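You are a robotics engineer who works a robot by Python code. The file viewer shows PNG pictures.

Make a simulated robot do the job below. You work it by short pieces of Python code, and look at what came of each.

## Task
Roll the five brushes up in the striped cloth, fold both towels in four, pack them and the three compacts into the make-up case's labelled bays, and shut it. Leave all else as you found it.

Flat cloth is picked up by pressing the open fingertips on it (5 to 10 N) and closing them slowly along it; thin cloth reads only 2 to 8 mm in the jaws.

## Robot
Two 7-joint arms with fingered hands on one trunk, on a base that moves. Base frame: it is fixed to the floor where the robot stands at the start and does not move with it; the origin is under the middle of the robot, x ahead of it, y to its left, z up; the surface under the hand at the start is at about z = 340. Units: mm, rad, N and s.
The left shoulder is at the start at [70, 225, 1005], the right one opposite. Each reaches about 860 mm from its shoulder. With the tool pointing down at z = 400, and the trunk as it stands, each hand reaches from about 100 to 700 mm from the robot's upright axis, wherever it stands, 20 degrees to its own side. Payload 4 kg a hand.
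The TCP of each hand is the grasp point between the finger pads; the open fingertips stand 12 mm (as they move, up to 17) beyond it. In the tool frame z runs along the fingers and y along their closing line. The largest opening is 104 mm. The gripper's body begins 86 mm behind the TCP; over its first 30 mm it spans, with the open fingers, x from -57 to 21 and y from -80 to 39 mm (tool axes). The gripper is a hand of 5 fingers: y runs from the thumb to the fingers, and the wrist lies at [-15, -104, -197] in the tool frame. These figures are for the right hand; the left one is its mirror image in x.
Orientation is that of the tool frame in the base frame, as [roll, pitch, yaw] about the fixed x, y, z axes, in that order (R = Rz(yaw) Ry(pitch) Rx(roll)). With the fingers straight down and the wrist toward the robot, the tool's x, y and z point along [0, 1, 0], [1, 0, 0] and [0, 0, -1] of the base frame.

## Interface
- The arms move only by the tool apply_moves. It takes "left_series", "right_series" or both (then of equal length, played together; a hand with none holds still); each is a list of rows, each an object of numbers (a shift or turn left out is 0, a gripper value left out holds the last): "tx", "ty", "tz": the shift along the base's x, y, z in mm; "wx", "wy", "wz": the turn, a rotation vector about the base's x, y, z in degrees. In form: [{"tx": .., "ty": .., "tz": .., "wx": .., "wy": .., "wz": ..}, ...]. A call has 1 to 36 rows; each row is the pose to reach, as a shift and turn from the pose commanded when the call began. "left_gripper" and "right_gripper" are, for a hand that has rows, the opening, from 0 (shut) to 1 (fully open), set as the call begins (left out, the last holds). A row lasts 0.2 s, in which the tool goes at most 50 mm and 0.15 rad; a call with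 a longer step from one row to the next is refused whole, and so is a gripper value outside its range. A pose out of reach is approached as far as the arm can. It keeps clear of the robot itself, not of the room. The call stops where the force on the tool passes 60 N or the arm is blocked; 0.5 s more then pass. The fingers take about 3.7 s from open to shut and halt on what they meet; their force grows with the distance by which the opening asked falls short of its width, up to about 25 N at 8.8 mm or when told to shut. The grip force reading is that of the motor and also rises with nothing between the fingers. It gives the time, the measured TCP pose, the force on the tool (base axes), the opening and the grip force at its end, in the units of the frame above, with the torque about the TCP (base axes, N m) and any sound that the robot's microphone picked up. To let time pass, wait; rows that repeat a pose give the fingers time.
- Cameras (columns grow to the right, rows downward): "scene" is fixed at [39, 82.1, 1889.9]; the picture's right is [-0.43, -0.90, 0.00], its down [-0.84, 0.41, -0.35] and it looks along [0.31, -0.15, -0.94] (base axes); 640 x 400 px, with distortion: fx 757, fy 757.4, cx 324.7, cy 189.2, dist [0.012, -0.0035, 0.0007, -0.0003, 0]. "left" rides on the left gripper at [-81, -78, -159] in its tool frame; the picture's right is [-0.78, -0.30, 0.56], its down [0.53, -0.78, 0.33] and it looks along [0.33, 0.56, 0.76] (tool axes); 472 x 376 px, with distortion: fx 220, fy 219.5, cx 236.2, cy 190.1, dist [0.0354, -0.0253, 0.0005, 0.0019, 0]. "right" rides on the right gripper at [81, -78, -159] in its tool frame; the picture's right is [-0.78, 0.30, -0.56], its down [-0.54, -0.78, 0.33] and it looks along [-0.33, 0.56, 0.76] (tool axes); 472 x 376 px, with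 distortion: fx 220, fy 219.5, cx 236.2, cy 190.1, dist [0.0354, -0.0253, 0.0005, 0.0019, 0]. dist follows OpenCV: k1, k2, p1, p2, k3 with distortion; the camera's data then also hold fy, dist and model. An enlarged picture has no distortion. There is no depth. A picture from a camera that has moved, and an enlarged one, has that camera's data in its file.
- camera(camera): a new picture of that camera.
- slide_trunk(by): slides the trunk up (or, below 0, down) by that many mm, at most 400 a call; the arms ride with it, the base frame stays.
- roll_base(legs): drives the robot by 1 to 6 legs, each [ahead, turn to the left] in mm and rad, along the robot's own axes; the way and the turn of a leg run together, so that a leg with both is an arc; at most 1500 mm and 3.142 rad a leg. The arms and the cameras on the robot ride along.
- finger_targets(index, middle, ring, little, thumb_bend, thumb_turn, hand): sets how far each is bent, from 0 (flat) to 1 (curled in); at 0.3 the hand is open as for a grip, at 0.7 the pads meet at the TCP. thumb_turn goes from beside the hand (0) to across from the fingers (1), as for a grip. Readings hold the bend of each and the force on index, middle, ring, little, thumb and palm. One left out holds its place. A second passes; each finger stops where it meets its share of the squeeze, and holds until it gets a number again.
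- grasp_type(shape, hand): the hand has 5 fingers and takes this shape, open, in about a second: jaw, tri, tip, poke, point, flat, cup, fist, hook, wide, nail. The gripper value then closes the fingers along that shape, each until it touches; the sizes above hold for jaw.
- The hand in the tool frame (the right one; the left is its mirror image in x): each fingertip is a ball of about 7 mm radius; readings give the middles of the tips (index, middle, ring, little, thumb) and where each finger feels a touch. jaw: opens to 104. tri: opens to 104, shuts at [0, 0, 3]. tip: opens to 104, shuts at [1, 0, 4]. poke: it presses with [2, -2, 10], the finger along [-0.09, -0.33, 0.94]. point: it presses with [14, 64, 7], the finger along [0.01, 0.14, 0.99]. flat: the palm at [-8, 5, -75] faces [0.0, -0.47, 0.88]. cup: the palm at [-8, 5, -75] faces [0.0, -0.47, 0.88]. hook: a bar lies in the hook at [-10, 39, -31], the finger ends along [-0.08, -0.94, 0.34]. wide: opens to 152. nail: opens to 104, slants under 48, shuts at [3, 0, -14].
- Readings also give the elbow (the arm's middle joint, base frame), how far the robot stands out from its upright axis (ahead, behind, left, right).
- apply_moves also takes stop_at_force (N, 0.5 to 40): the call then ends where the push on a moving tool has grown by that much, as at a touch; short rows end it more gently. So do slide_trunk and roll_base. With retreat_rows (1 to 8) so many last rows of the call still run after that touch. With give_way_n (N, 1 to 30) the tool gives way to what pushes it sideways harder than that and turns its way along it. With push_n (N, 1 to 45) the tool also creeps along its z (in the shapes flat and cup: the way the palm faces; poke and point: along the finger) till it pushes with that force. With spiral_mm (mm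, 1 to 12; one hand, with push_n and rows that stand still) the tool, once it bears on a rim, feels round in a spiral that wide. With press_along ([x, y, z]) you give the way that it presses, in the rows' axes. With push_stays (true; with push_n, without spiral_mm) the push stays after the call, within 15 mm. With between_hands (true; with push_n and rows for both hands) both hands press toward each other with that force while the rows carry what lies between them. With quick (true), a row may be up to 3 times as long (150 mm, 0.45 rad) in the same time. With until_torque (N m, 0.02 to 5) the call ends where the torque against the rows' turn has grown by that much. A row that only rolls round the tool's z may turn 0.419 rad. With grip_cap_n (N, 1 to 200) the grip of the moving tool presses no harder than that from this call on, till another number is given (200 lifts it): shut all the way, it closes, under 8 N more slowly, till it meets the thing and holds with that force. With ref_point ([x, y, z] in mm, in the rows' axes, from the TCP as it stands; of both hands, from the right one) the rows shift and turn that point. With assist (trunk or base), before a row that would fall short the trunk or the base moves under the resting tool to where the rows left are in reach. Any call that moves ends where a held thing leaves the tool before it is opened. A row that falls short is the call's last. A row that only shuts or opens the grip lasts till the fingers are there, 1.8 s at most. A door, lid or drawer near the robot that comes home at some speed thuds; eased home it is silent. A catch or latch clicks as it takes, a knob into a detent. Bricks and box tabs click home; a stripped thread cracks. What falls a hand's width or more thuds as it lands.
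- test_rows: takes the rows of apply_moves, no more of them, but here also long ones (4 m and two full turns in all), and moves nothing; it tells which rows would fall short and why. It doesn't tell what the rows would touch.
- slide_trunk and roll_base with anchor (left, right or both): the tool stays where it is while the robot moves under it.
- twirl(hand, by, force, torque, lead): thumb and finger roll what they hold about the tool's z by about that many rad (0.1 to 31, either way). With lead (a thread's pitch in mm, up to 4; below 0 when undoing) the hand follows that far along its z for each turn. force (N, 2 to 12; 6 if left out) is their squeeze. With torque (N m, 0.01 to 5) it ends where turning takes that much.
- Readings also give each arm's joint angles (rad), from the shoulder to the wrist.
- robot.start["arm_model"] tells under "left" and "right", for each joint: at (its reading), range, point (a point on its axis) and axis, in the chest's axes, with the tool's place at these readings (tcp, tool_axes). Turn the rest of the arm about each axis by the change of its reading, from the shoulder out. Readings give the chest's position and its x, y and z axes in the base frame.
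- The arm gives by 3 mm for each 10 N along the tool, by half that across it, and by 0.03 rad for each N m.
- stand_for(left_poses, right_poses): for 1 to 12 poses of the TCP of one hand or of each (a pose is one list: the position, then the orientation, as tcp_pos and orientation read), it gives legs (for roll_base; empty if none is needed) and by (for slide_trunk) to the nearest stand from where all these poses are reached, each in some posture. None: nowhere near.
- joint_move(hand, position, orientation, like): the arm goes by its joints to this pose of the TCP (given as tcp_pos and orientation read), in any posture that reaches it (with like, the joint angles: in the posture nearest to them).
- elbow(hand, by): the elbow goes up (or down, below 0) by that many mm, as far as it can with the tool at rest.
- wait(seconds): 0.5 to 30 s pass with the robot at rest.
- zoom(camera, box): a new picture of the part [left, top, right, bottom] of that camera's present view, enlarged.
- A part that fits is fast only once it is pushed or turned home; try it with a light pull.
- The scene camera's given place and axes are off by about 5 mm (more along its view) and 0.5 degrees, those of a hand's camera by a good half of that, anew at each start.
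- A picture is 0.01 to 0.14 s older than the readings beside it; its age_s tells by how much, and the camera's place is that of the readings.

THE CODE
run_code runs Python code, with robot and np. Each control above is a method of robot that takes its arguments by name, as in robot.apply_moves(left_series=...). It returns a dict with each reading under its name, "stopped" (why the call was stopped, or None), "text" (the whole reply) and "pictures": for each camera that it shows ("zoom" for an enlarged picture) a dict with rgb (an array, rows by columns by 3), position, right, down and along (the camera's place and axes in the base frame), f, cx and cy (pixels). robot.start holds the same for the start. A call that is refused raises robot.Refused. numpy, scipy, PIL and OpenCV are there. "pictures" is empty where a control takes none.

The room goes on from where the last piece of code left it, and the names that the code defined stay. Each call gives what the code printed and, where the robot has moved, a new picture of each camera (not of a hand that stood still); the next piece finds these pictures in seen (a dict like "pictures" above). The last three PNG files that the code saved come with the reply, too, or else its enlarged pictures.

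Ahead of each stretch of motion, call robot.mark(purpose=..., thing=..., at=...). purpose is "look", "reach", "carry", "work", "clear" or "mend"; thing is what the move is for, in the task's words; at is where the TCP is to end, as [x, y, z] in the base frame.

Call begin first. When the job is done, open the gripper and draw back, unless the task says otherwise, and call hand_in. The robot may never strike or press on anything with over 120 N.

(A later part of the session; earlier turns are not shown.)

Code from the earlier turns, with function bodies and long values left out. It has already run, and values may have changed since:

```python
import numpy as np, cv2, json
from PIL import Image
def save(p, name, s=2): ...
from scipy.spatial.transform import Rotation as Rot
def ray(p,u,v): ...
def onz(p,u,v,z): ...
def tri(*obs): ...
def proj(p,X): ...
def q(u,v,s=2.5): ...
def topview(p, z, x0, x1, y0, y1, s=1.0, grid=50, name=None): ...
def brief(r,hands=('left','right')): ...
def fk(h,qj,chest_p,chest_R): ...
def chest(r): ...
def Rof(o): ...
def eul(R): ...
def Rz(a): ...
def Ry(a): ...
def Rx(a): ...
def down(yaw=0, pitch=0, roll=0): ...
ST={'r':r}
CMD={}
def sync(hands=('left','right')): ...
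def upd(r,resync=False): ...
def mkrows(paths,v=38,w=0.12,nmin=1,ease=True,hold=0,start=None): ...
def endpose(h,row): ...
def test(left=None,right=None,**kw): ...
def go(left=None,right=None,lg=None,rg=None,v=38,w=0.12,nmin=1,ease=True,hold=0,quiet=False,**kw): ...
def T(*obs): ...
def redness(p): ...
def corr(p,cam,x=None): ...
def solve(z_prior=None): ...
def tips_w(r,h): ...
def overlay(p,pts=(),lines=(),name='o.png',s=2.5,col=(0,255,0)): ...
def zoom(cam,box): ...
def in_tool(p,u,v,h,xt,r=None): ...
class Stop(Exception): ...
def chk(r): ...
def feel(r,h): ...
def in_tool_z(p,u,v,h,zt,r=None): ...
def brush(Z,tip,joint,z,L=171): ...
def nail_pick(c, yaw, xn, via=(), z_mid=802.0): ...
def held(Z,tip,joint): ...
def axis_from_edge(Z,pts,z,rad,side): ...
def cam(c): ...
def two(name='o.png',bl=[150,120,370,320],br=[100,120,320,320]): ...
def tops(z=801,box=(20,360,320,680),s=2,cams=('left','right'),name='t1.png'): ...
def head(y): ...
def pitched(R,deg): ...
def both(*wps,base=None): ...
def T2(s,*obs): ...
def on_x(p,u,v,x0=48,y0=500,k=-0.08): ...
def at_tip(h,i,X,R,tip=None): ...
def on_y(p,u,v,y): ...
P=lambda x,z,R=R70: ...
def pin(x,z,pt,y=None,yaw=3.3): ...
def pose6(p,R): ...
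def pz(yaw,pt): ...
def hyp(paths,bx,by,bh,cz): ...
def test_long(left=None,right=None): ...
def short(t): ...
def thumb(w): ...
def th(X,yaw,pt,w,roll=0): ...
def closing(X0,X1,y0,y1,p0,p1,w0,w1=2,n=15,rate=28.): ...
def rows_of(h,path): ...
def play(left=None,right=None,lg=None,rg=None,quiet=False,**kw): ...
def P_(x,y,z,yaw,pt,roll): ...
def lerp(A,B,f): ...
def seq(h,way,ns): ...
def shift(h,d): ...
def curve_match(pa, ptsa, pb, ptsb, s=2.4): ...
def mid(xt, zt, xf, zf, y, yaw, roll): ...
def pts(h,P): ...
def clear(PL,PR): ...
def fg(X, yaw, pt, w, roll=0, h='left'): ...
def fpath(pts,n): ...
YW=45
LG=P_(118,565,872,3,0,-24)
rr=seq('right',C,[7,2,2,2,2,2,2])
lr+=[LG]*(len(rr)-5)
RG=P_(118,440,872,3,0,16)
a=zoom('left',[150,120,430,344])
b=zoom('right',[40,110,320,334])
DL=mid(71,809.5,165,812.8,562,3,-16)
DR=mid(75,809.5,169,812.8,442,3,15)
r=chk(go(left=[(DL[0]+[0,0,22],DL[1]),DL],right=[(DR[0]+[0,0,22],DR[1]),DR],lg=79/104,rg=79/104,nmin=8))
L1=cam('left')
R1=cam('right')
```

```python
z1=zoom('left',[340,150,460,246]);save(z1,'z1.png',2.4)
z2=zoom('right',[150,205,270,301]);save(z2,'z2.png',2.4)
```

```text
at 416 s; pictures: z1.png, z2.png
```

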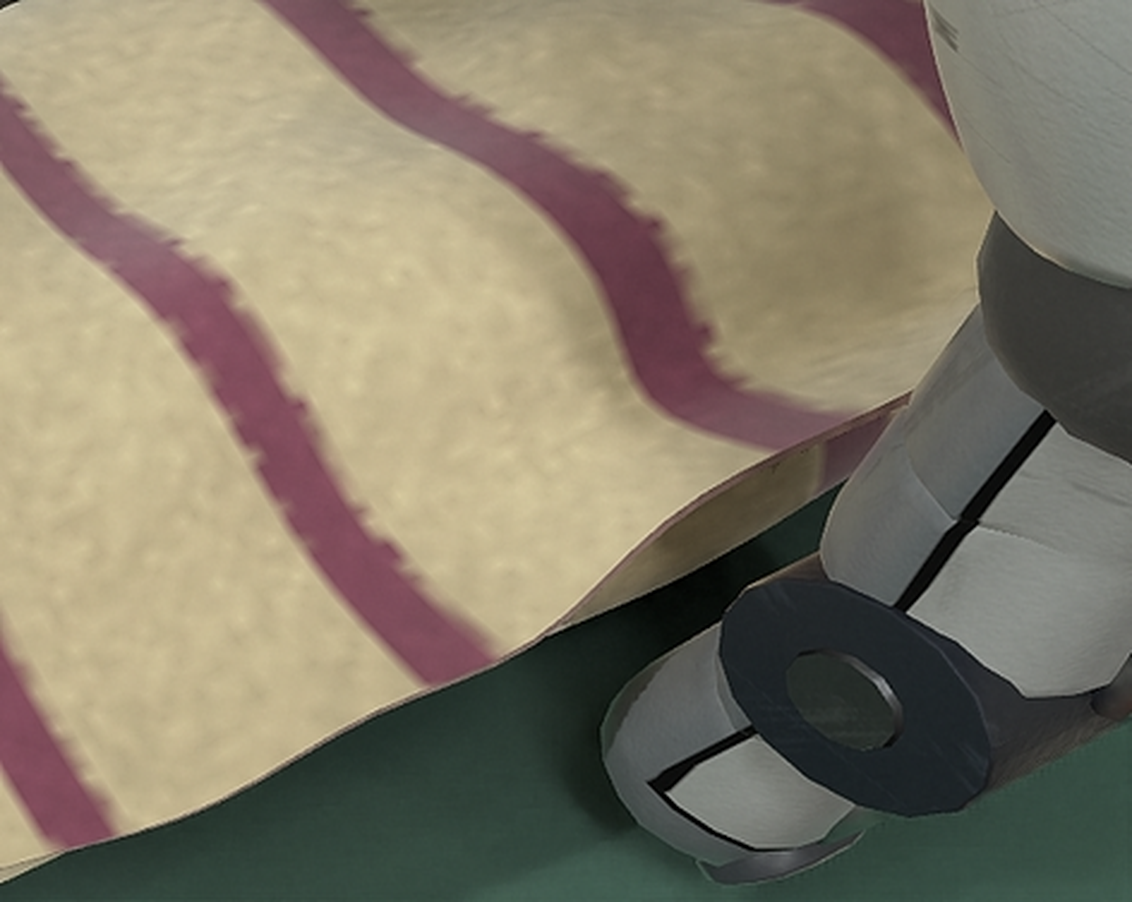

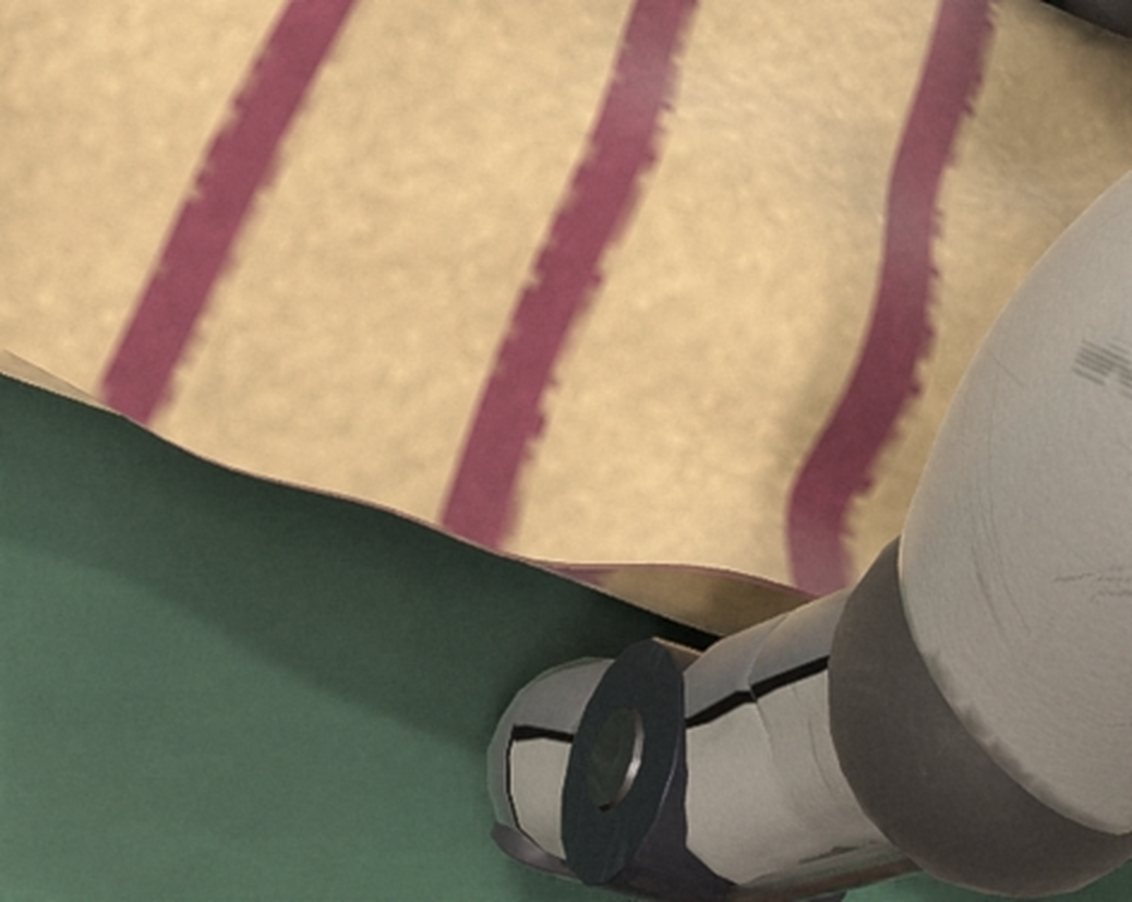

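```python
robot.mark(purpose='work',thing='brush roll',at=[108,456,822])
def gpose(xt,zt,zf,w,y,roll,yaw=3):
    s=w+15; pt=np.degrees(np.arcsin((zf-zt)/s)); return th([xt,y,zt],yaw,pt,w,roll)
n=9;lr=[];rr=[]
for i in range(n):
    t=0.2*(i+1)
    wl=max(38,80.7-28*t);wr=max(43,77.7-28*t)
    fl=(80.7-wl)/(80.7-38);fr=(77.7-wr)/(77.7-43)
    g=min(1,(i+1)/3)
    zfl=813.5+11.5*max(0,(fl-0.25)/0.75)**1.3; zfr=813.8+11.5*max(0,(fr-0.3)/0.7)**1.3
    lr.append(gpose(71.6+4.5*g,809.5,zfl,wl,560,-16-5*fl)); rr.append(gpose(73.4+8.5*g,809.7,zfr,wr,440.5+14*min(1,(i+1)/2),15+7*min(1,(i+1)/3)))
print([clear(u,v)[0][0] for u,v in zip(lr,rr)],test_long(left=lr,right=rr))
print([(u[0]+u[1]@np.array([-28,w/2+8,0])).round(0).tolist() for u,w in zip(rr,[max(43,77.7-5.6*(i+1)) for i in range(n)])])
```

```text
[52, 54, 62, 62, 62, 61, 59, 59, 59] every row is in reach
[[165.0, 423.0, 808.0], [162.0, 430.0, 807.0], [160.0, 429.0, 808.0], [154.0, 428.0, 810.0], [147.0, 426.0, 813.0], [141.0, 425.0, 816.0], [139.0, 424.0, 817.0], [139.0, 424.0, 817.0], [139.0, 424.0, 817.0]]
at 416 s; pictures: scene
```

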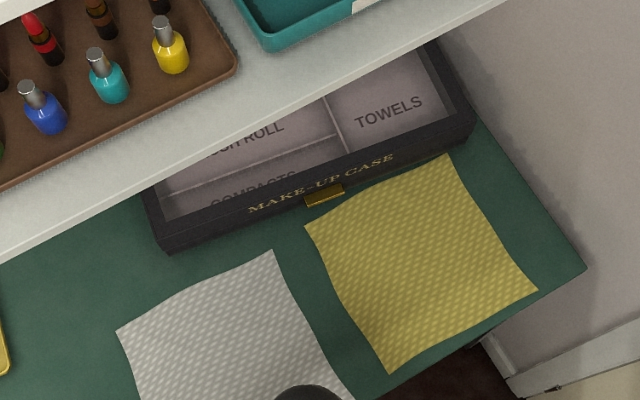

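```python
r=chk(play(left=lr,right=rr,lg=38/104,rg=43/104,grip_cap_n=10)); print(tips_w(r,'left').round(1),tips_w(r,'right').round(1)); feel(r,'left');feel(r,'right')
L1=cam('left');R1=cam('right')
save(np.hstack([L1['rgb'],R1['rgb']]),'a.png',2)
a=zoom('left',[170,130,440,346]);b=zoom('right',[30,130,300,346])
save(a,'l.png',2.4);save(b,'r.png',2.4)
```

```text
t 417.9 stopped: None | base [-340.9, 217.2, 0.292] chest [-343.3, 216.8, 1228.2]
  left pos [100.5, 565.4, 819.8] ori [2.844, 0.369, 1.623] F [3.7, -3.4, 2.1] w 34.5 gf 1.0 elbow [-345.0, 724.0, 1040.0]
  right pos [109.3, 451.8, 820.6] ori [2.872, -0.385, 1.622] F [1.1, -0.6, 3.3] w 34.3 gf 0.4 elbow [61.0, 90.0, 1055.0]
[[120.7 562.  824.7]
 [125.6 577.9 818.4]
 [114.3 592.1 813.7]
 [112.6 612.9 819.9]
 [ 77.  561.  811.2]] [[129.3 457.9 824.6]
 [135.1 442.3 819.1]
 [137.9 426.2 817. ]
 [126.2 407.6 819.7]
 [ 84.4 454.5 810.7]]
  forces [0.4, 2.5, 0.0, 0.0, 0.7, 0.0] touch [[-3.3, 16.8, 9.1], [12.4, 19.1, 4.9], None, None, [1.4, -20.5, 6.6]] w 34.5 gf 1.0
  forces [0.6, 1.3, 0.6, 0.1, 1.1, 0.0] touch [[4.2, 17.1, 8.0], [-11.5, 19.1, 4.8], [-27.5, 22.1, 2.2], None, [-0.4, -20.1, 6.1]] w 34.3 gf 0.4
at 419 s; pictures: scene, right, left, a.png, l.png, r.png
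```

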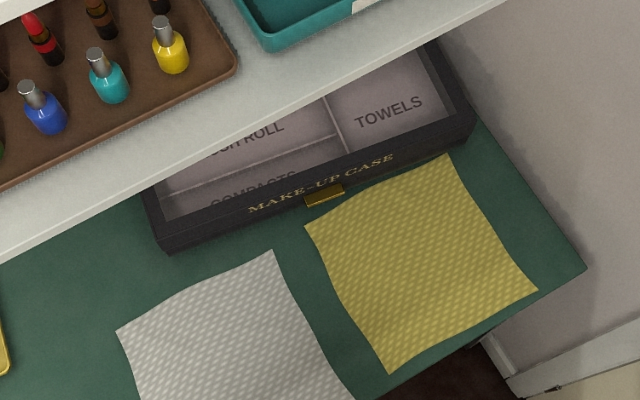

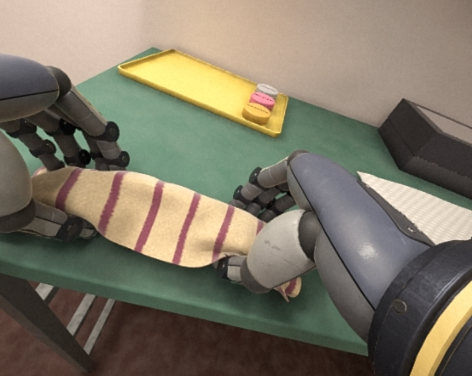

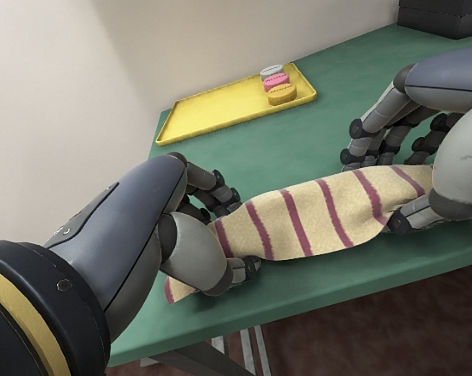

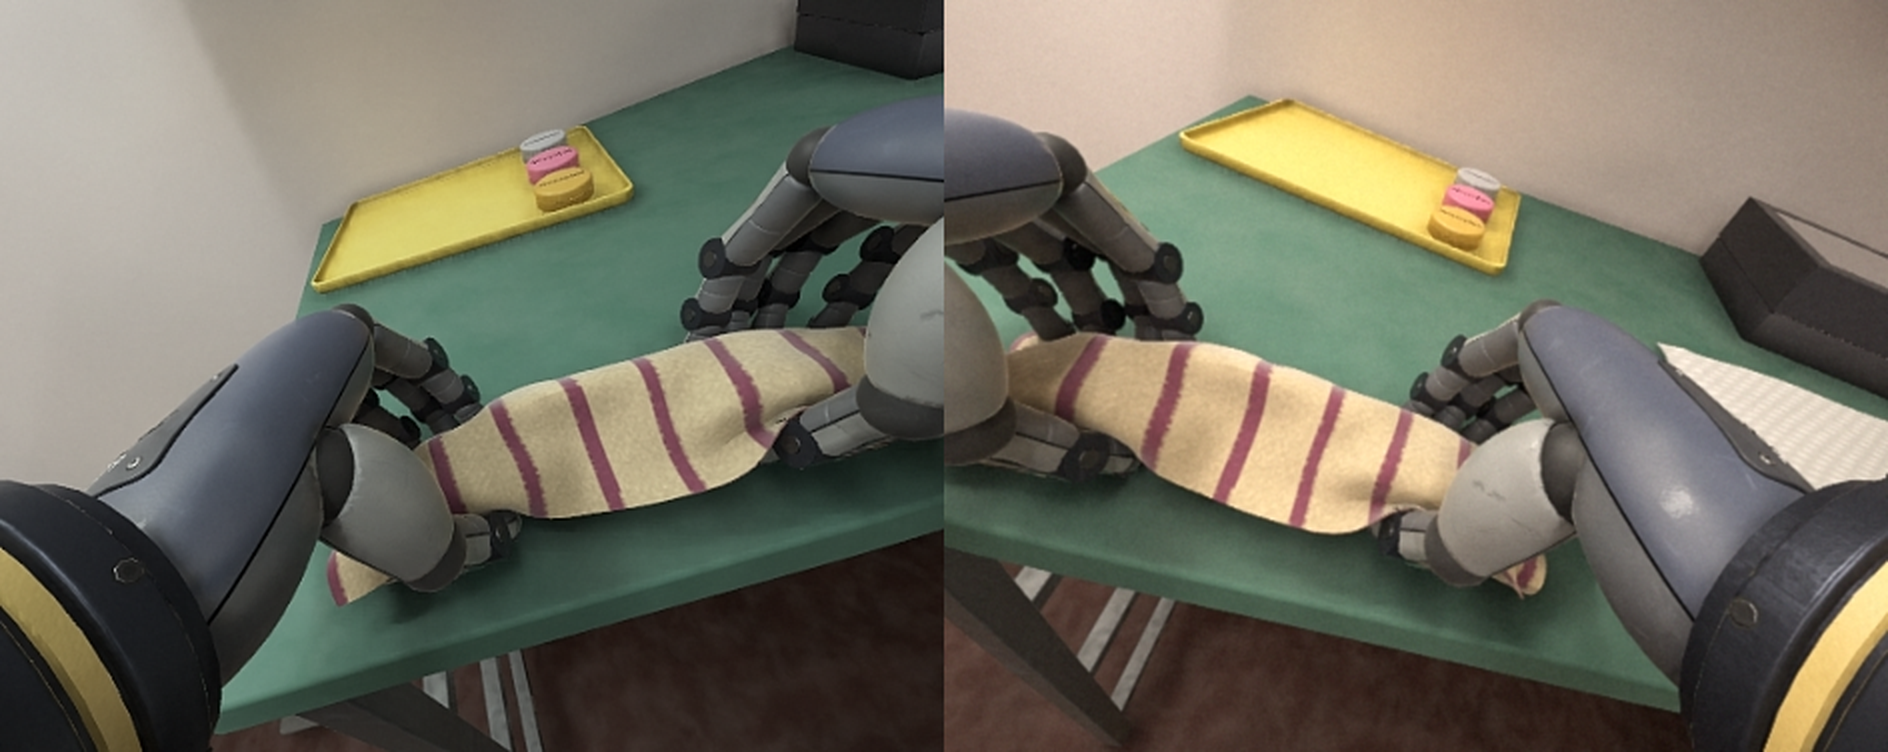

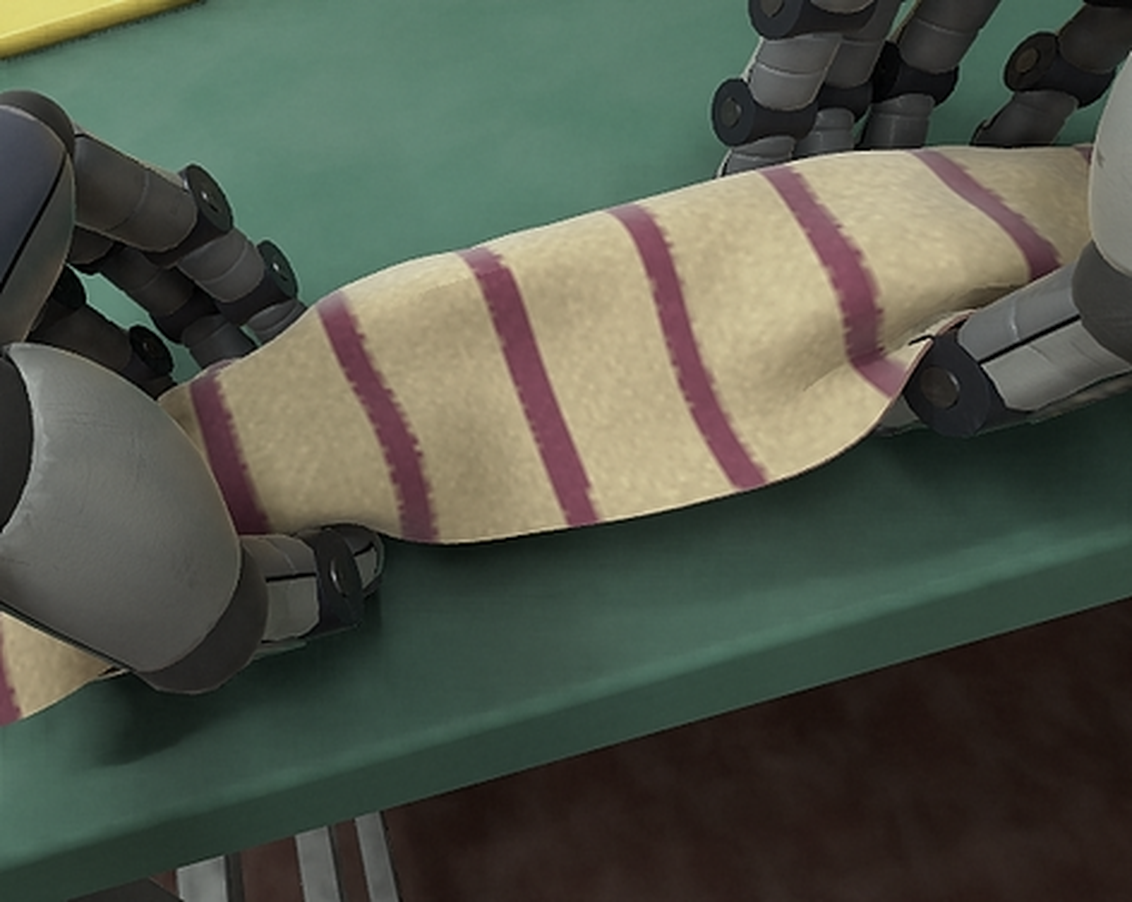

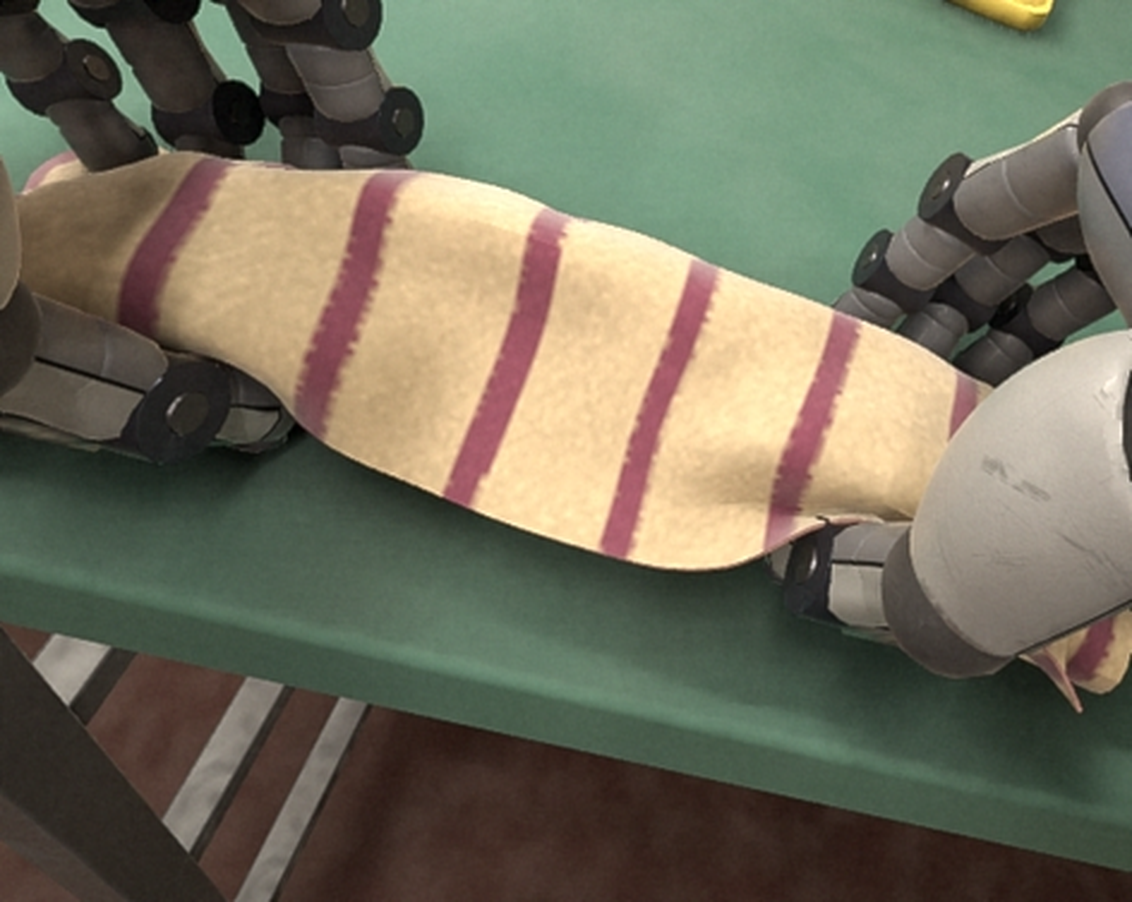

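```python
print(L1['position'],R1['position'])
for n,p0,p1 in [('s5 end',(418,540),(312,425)),('s4 end',(582,523),(458,500)),('s3 end',(748,485),(615,556)),('s2 end',(893,392),(778,548)),('s4 top',(482,252),(548,215)),('s3 top',(628,208),(703,265)),('s2 top',(778,170),(845,317))]:
    X,e=T2(2.4,(a,*p0),(b,*p1));print(n,X.round(1),e)
```

```text
[-20.6 527.4 972.8] [-10.2 470.4 971.9]
s5 end [ 69.6 542.3 818.7] [0.4, 0.4]
s4 end [ 64.8 513.5 819.9] [0.2, 0.2]
s3 end [ 64.1 485.5 820.7] [0.1, 0.1]
s2 end [ 70.3 459.9 828.6] [0.1, 0.1]
s4 top [102.6 516.9 853. ] [0.2, 0.2]
s3 top [106.7 489.2 849.9] [0.1, 0.1]
s2 top [108.8 461.4 847.1] [0.1, 0.1]
at 419 s; pictures: none, as the robot has not moved
```

```python
def tf(T_,F_,w,roll,h,yaw=3):
    # fingers (mid of index, middle) fixed at F_, closing line aimed at the thumb point T_ (x,z)
    pt=np.degrees(np.arctan2(F_[2]-T_[1],F_[0]-T_[0])); return fg(F_,yaw,pt,w,roll,h)
FL=np.array([124.5,570,821.5])
pts_=[(72,811),(66,811),(61,811.5),(56,812),(52,815),(51,826),(52,838),(57,849),(63,855)]
lr=[]
for i,p in enumerate(pts_):
    w=min(60,36+28*0.2*(i+1)); lr.append(tf(p,FL,w,-21,'left'))
print([(u[0]+u[1]@np.array([0,-min(60,36+5.6*(i+1))/2-7.5,2.5])).round(0).tolist() for i,u in enumerate(lr)])
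print([clear(u,CMD['right'])[0][0] for u in lr],test_long(left=lr))
print([round(np.linalg.norm(Rot.from_matrix(b_[1]@a_[1].T).as_rotvec()),2) for a_,b_ in zip([CMD['left']]+lr,lr)])
```

```text
[[69.0, 561.0, 813.0], [64.0, 561.0, 814.0], [58.0, 561.0, 814.0], [52.0, 561.0, 814.0], [50.0, 562.0, 818.0], [50.0, 566.0, 828.0], [52.0, 570.0, 839.0], [55.0, 575.0, 850.0], [59.0, 578.0, 857.0]]
[64, 65, 66, 68, 72, 90, 114, 139, 157] every row is in reach
[np.float64(0.1), np.float64(0.02), np.float64(0.02), np.float64(0.02), np.float64(0.05), np.float64(0.15), np.float64(0.16), np.float64(0.16), np.float64(0.11)]
at 422 s; pictures: scene
```

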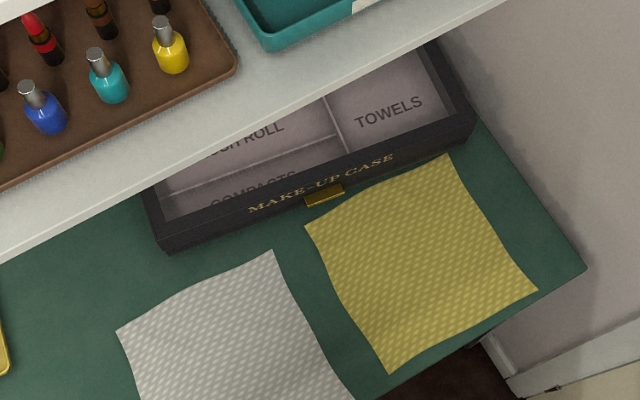

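```python
AX=np.array([-np.sin(np.radians(3)),np.cos(np.radians(3)),0])
def ry(pt,yaw,roll): return Rot.from_rotvec(-AX*np.radians(pt)).as_matrix()@down(yaw,0,roll)
def tf(T_,F_,w,roll,h,yaw=3):
    pt=np.degrees(np.arctan2(F_[2]-T_[1],F_[0]-T_[0])); R=ry(pt,yaw,roll); s=1 if h=='right' else -1
    return (np.array(F_,float)-R@np.array([-2.5*s,w/2+7.3,4.0]),R)
pts_=[(74,810.5),(66,809.5),(61,809.5),(56,810),(52,814),(51,823),(51,832),(53,841),(57,849),(63,856)]
lr=[tf(p,FL,min(60,36+5.6*(i+1)),-21,'left') for i,p in enumerate(pts_)]
print([round(np.linalg.norm(Rot.from_matrix(b_[1]@a_[1].T).as_rotvec()),2) for a_,b_ in zip([CMD['left']]+lr,lr)])
print([clear(u,CMD['right'])[0][0] for u in lr],test_long(left=lr))
robot.mark(purpose='work',thing='brush roll',at=lr[-1][0].round().tolist())
r=chk(play(left=lr,lg=60/104)); print(tips_w(r,'left').round(1)); feel(r,'right')
L1=cam('left');R1=cam('right')
a=zoom('left',[150,130,420,346]);b=zoom('right',[0,120,280,344])
save(a,'l.png',2.4);save(b,'r.png',2.4)
```

```text
[np.float64(0.12), np.float64(0.01), np.float64(0.02), np.float64(0.02), np.float64(0.06), np.float64(0.12), np.float64(0.12), np.float64(0.12), np.float64(0.12), np.float64(0.12)]
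[72, 72, 73, 73, 74, 84, 99, 118, 138, 160] every row is in reach
t 426.6 stopped: None | base [-340.9, 217.2, 0.292] chest [-342.9, 216.8, 1229.6]
  left pos [94.0, 567.4, 843.1] ori [-2.599, 0.314, 1.807] F [1.5, 0.4, -1.2] w 60.3 gf 0.0 elbow [-211.0, 727.0, 1099.0]
[[124.4 562.1 823.4]
 [121.5 577.9 818.5]
 [120.1 594.1 816.1]
 [124.  612.4 820.1]
 [ 59.3 564.6 859.1]]
  forces [0.0, 1.1, 0.8, 0.1, 2.1, 0.0] touch [None, [-12.3, 18.5, 5.3], [-27.9, 22.5, 2.3], None, [-0.6, -22.5, 5.9]] w 35.2 gf 0.5
at 427 s; pictures: scene, left, l.png, r.png
```

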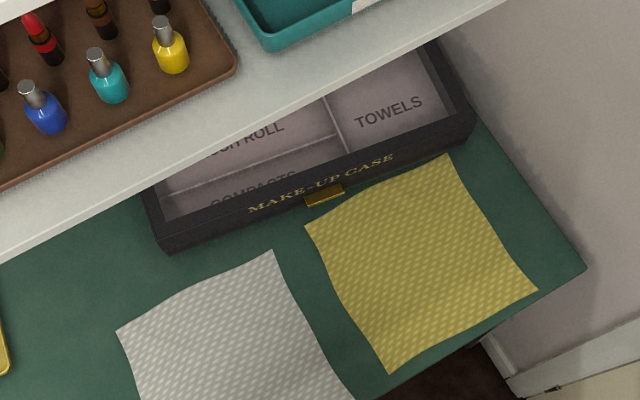

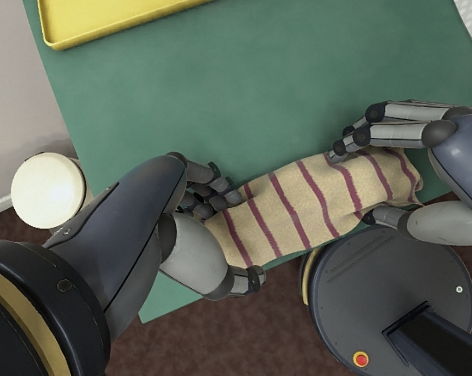

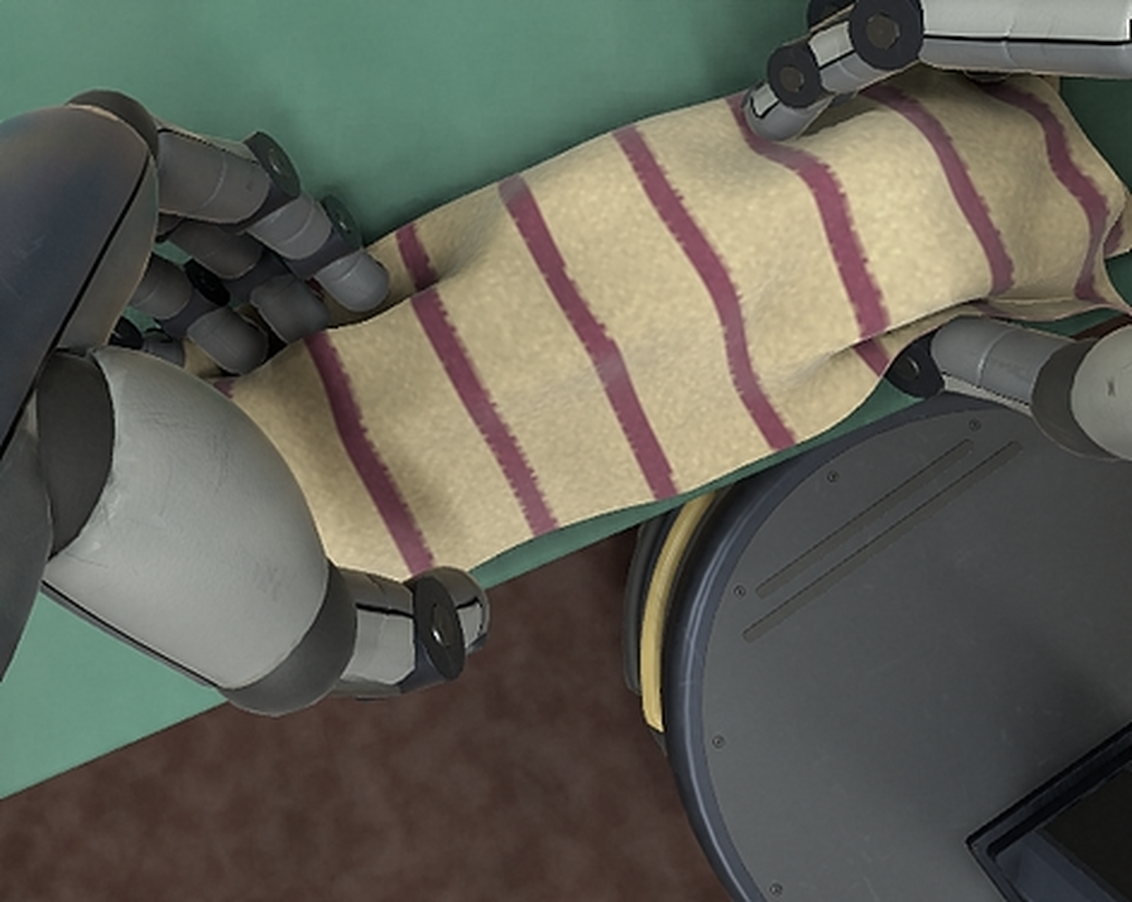

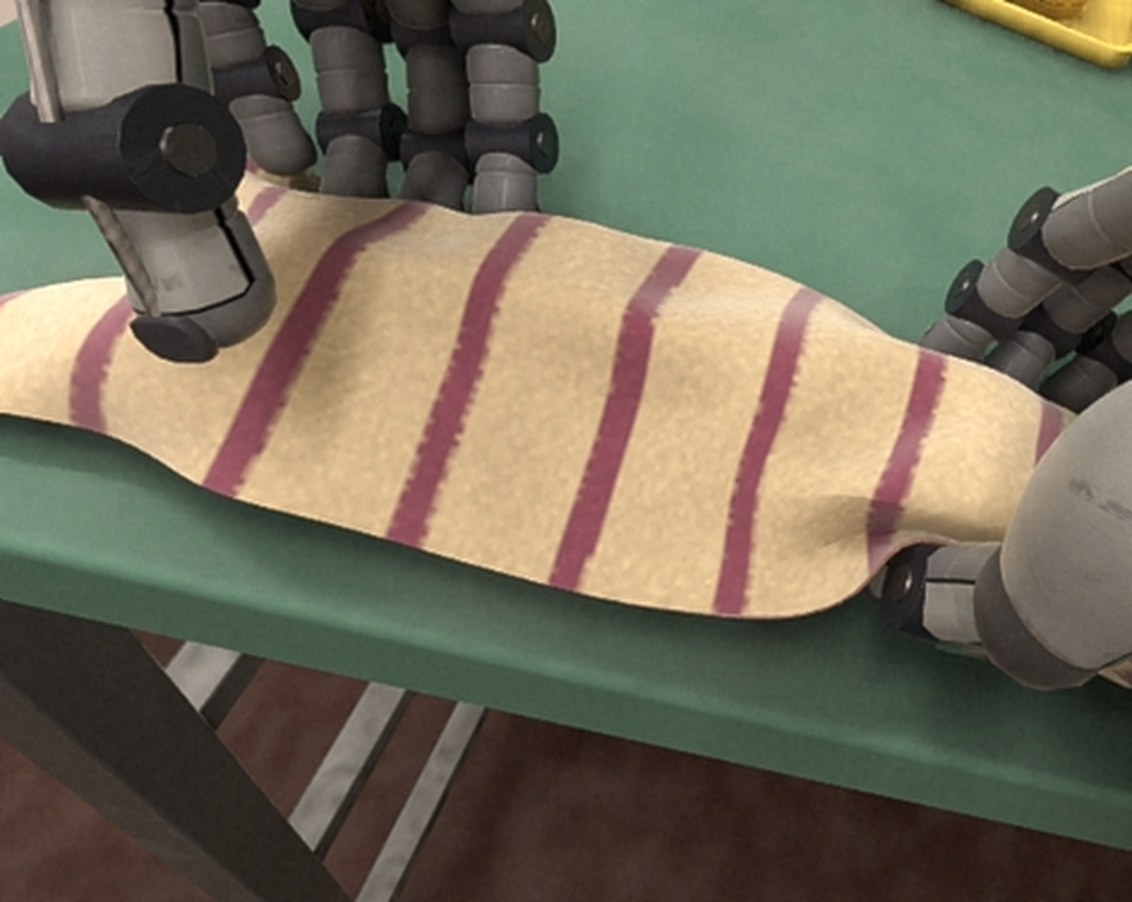

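```python
print(L1['position'],R1['position'])
for n,p0,p1 in [('s6 end',(420,572),(220,492)),('s5 end',(543,530),(405,543)),('s4 end',(663,497),(563,587))]:
    X,e=T2(2.4,(a,*p0),(b,*p1));print(n,X.round(1),e)
print(curve_match(a,[(317,337),(335,385),(355,440),(390,510),(420,572)],b,[(415,207),(375,228),(340,250),(300,330),(260,410),(220,492)]))
print(curve_match(a,[(425,295),(450,350),(485,420),(515,480),(543,530)],b,[(533,215),(495,265),(475,320),(440,430),(405,543)]))
```

```text
[ 113.8  548.  1040. ] [-10.8 470.4 971.3]
s6 end [ 53.5 570.1 810.2] [0.1, 0.1]
s5 end [ 54.2 538.3 811.6] [0.5, 0.5]
s4 end [ 53.7 509.4 816. ] [0.4, 0.4]
[([115.0, 574.0, 826.0], 0.5), ([104.0, 573.0, 831.0], 0.0), ([91.0, 572.0, 835.0], 0.0), ([72.0, 571.0, 822.0], 0.0), ([53.0, 570.0, 810.0], 0.1)]
[([116.0, 548.0, 835.0], 0.9), ([103.0, 546.0, 839.0], 0.0), ([86.0, 543.0, 833.0], 0.0), ([69.0, 541.0, 818.0], 0.0), ([54.0, 538.0, 812.0], 0.5)]
at 427 s; pictures: none, as the robot has not moved
```

```python
def fp(F_,pt,w,roll,h,yaw=3):
    R=ry(pt,yaw,roll); s=1 if h=='right' else -1
    return (np.array(F_,float)-R@np.array([-2.5*s,w/2+7.3,4.0]),R)
lr=[fp(FL,pt,max(31,60-5.6*(i+1)),-21,'left') for i,pt in enumerate([-22,-14,-7,-1,3,4,4,4])]
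r=chk(play(left=lr,lg=30/104,grip_cap_n=8)); print(tips_w(r,'left').round(1)); feel(r,'left'); feel(r,'right')
L1=cam('left');R1=cam('right')
a=zoom('left',[150,130,420,346]);b=zoom('right',[0,120,280,344])
save(a,'l.png',2.4);save(b,'r.png',2.4)
```

```text
t 428.4 stopped: None | base [-340.9, 217.2, 0.292] chest [-343.7, 216.6, 1228.2]
  left pos [101.5, 567.8, 827.4] ori [3.059, 0.369, 1.595] F [1.0, -0.4, 4.7] w 32.8 gf 5.1 elbow [-298.0, 750.0, 1090.0]
[[120.4 561.1 827.4]
 [130.5 579.1 822.8]
 [120.9 594.4 819.3]
 [121.3 613.5 824.8]
 [ 83.  565.8 824.7]]
  forces [1.6, 0.4, 0.0, 0.1, 2.2, 0.0] touch [[-5.3, 14.3, 6.2], [15.5, 26.8, 11.1], None, None, [0.6, -13.9, 3.5]] w 32.8 gf 5.1
  forces [0.1, 1.2, 0.0, 0.0, 0.4, 0.1] touch [None, [-12.4, 19.4, 4.6], None, None, [-1.5, -21.1, 5.0]] w 34.8 gf 0.0
at 428 s; pictures: scene, left, l.png, r.png
```

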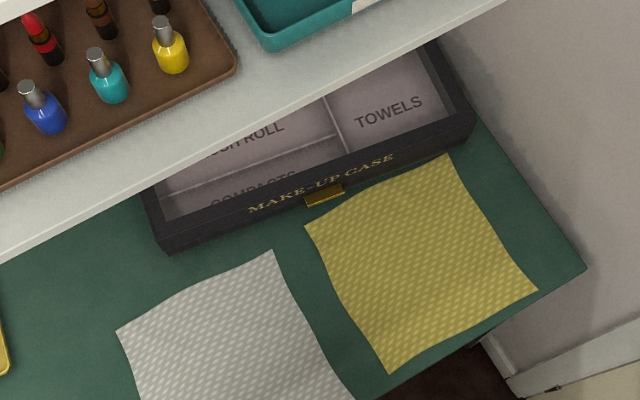

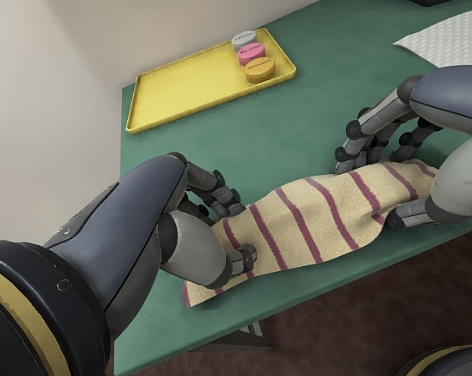

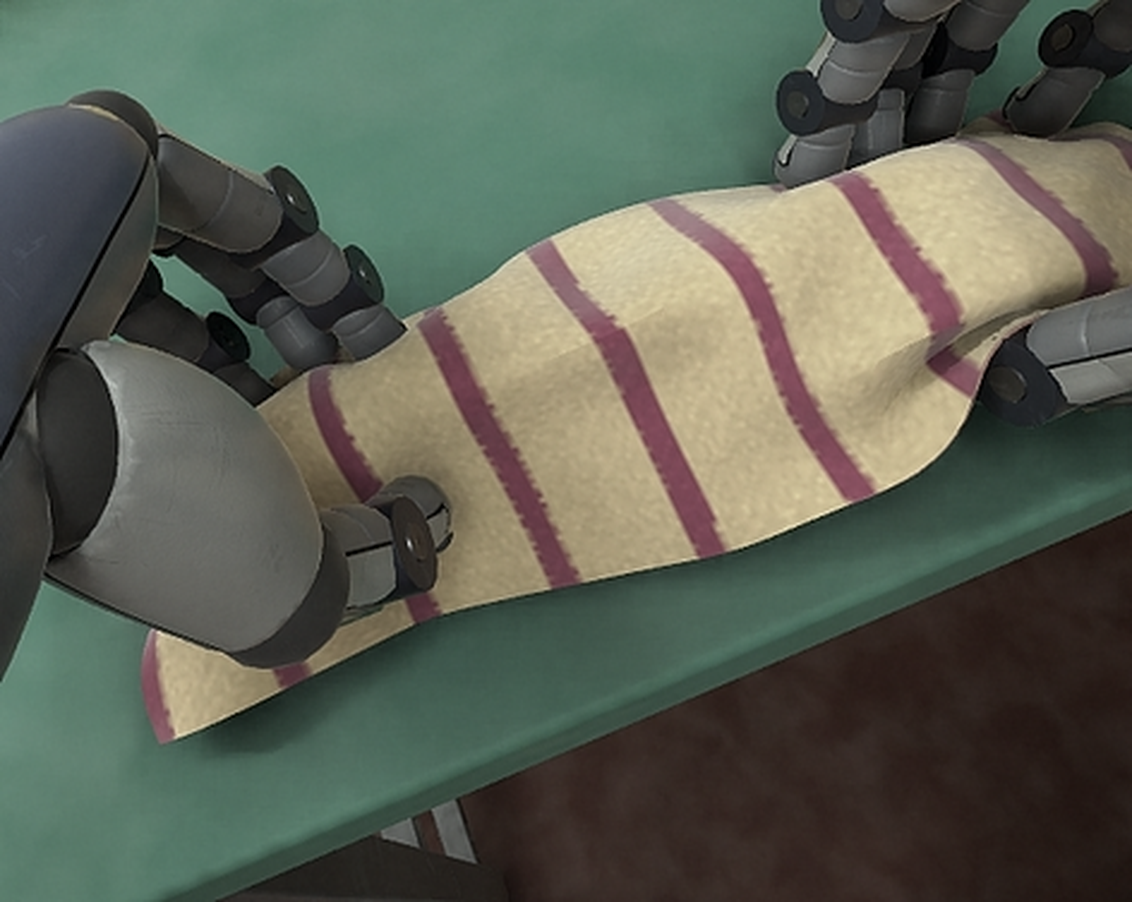

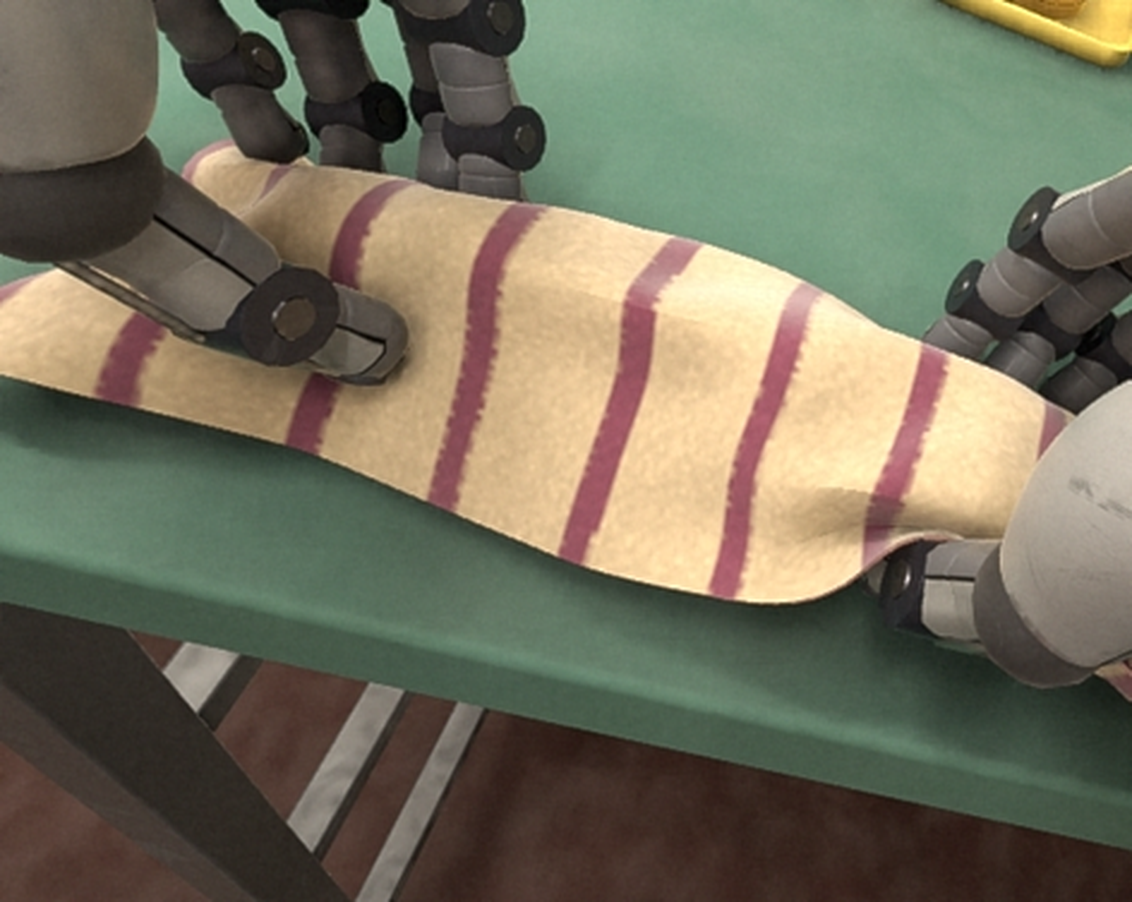

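```python
FR=tips_w(ST['r'],'right')[:2].mean(0)+[1.5,0,0]; print(FR)
pts_=[(81,810.5),(73,809.5),(68,809.5),(62,809.5),(56,810),(51,811),(48,817),(47,827),(48,837),(51,847),(56,857),(62,865)]
rr=[tf(p,FR,min(70,38+5.6*(i+1)),22,'right') for i,p in enumerate(pts_)]
print([float(round(np.linalg.norm(Rot.from_matrix(b_[1]@a_[1].T).as_rotvec()),2)) for a_,b_ in zip([CMD['right']]+rr,rr)])
print([clear(CMD['left'],u)[0][0] for u in rr]); t=test_long(right=rr); print(t)
if 'every row' in t and min(clear(CMD['left'],u)[0][0] for u in rr)>50:
    r=chk(play(right=rr,rg=70/104)); print(tips_w(r,'right').round(1)); feel(r,'left')
    L1=cam('left');R1=cam('right')
    a=zoom('left',[200,130,470,346]);b=zoom('right',[60,120,340,344])
    save(a,'l.png',2.4);save(b,'r.png',2.4)
```

```text
[133.2 449.3 820.4]
[0.12, 0.01, 0.01, 0.01, 0.02, 0.02, 0.07, 0.12, 0.12, 0.12, 0.13, 0.12]
[90, 90, 90, 90, 90, 89, 86, 87, 95, 108, 127, 146]
every row is in reach
t 431.3 stopped: None | base [-340.9, 217.2, 0.292] chest [-343.5, 216.7, 1228.5]
  right pos [99.2, 448.1, 846.8] ori [-2.544, -0.316, 1.411] F [-0.6, -2.7, -0.6] w 69.5 gf 0.1 elbow [88.0, 55.0, 1095.0]
[[133.3 457.2 823.3]
 [132.  441.2 817.7]
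 [131.7 424.7 814.3]
 [135.6 406.8 821.2]
 [ 61.6 447.2 867.4]]
  forces [1.6, 0.9, 0.1, 0.0, 2.5, 0.0] touch [[-4.9, 14.1, 7.5], [14.9, 27.0, 10.4], None, None, [-0.1, -14.0, 4.5]] w 32.8 gf 5.2
at 431 s; pictures: scene, right, l.png, r.png
```

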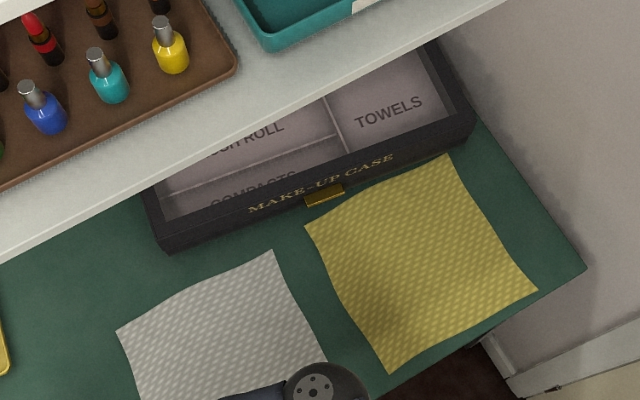

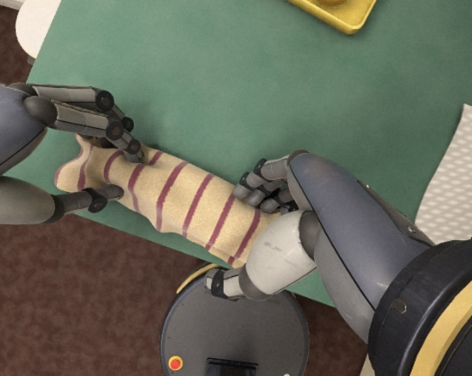

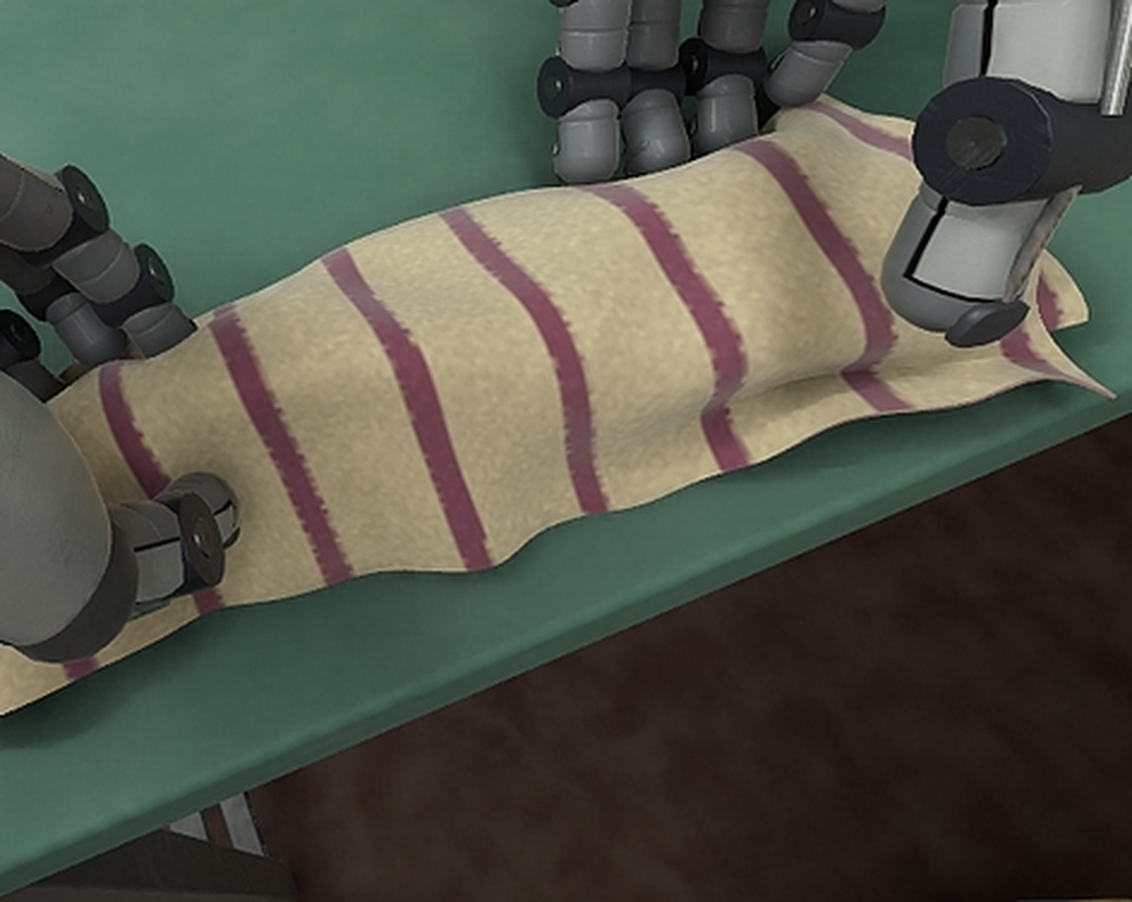

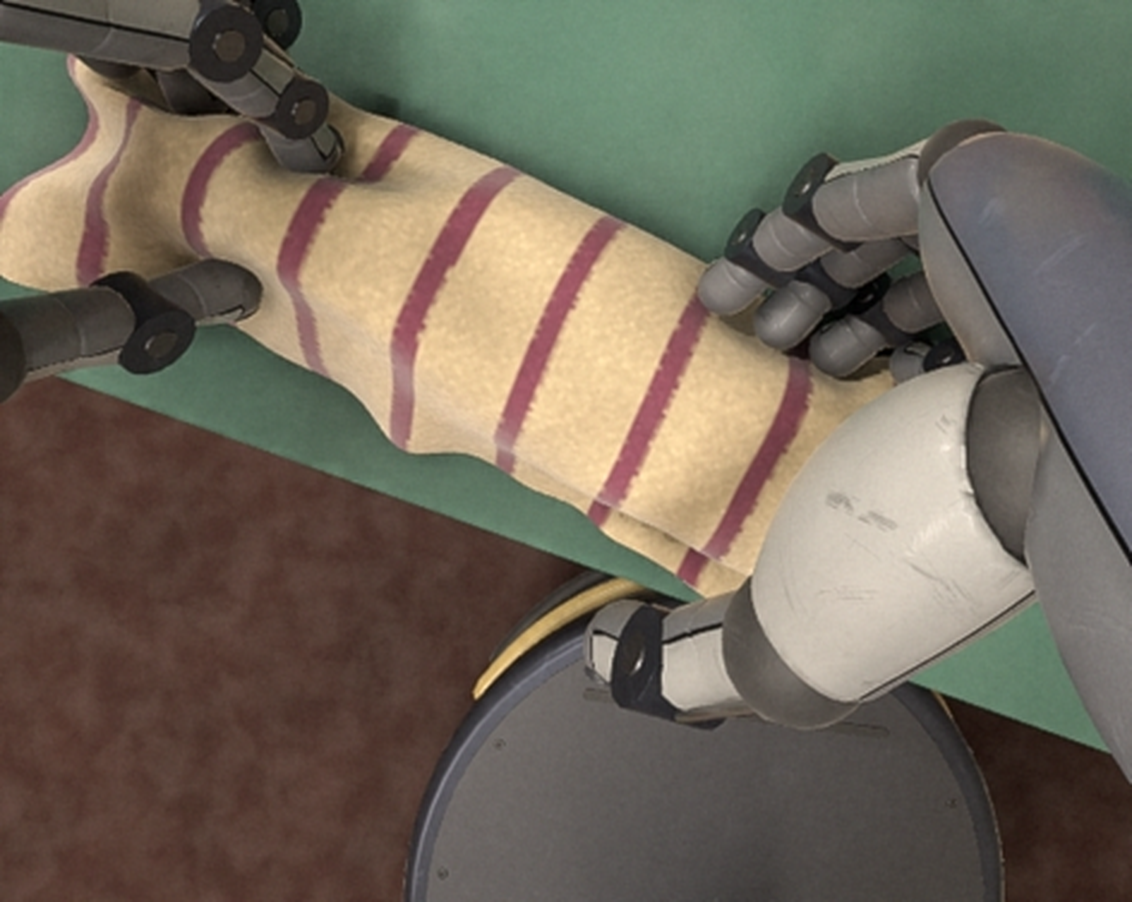

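```python
print(L1['position'],R1['position'])
for n,p0,p1 in [('s5 end',(340,580),(318,372)),('s4 end',(480,568),(400,447)),('s3 end',(595,511),(505,472)),('s2 end',(735,467),(596,522)),('s1 end',(895,409),(686,582))]:
    X,e=T2(2.4,(a,*p0),(b,*p1));print(n,X.round(1),e)
print(curve_match(a,[(620,190),(660,225),(700,290),(730,360),(718,405),(735,467)],b,[(700,300),(680,350),(645,430),(615,495),(596,522)]))
print(curve_match(a,[(455,212),(510,275),(550,320),(572,380),(580,450),(595,511)],b,[(610,222),(570,295),(535,375),(508,430),(505,472)]))
```

```text
[  10.1  542.6 1001.9] [ 126.5  465.5 1037. ]
s5 end [ 68.3 542.7 799.4] [0.9, 0.9]
s4 end [ 60.6 514.8 802.9] [0.4, 0.4]
s3 end [ 65.  487.9 799.4] [0.3, 0.3]
s2 end [ 63.7 460.3 803.1] [0.6, 0.6]
s1 end [ 61.9 433.6 813.4] [0.9, 0.9]
[([113.0, 460.0, 836.0], 0.1), ([100.0, 460.0, 840.0], 0.0), ([86.0, 460.0, 837.0], 0.0), ([74.0, 461.0, 831.0], 0.0), ([73.0, 460.0, 813.0], 0.0), ([64.0, 460.0, 803.0], 0.6)]
[([130.0, 489.0, 825.0], 0.1), ([105.0, 488.0, 833.0], 0.1), ([90.0, 488.0, 838.0], 0.0), ([80.0, 488.0, 831.0], 0.1), ([73.0, 488.0, 814.0], 0.0), ([65.0, 488.0, 799.0], 0.3)]
at 431 s; pictures: none, as the robot has not moved
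```

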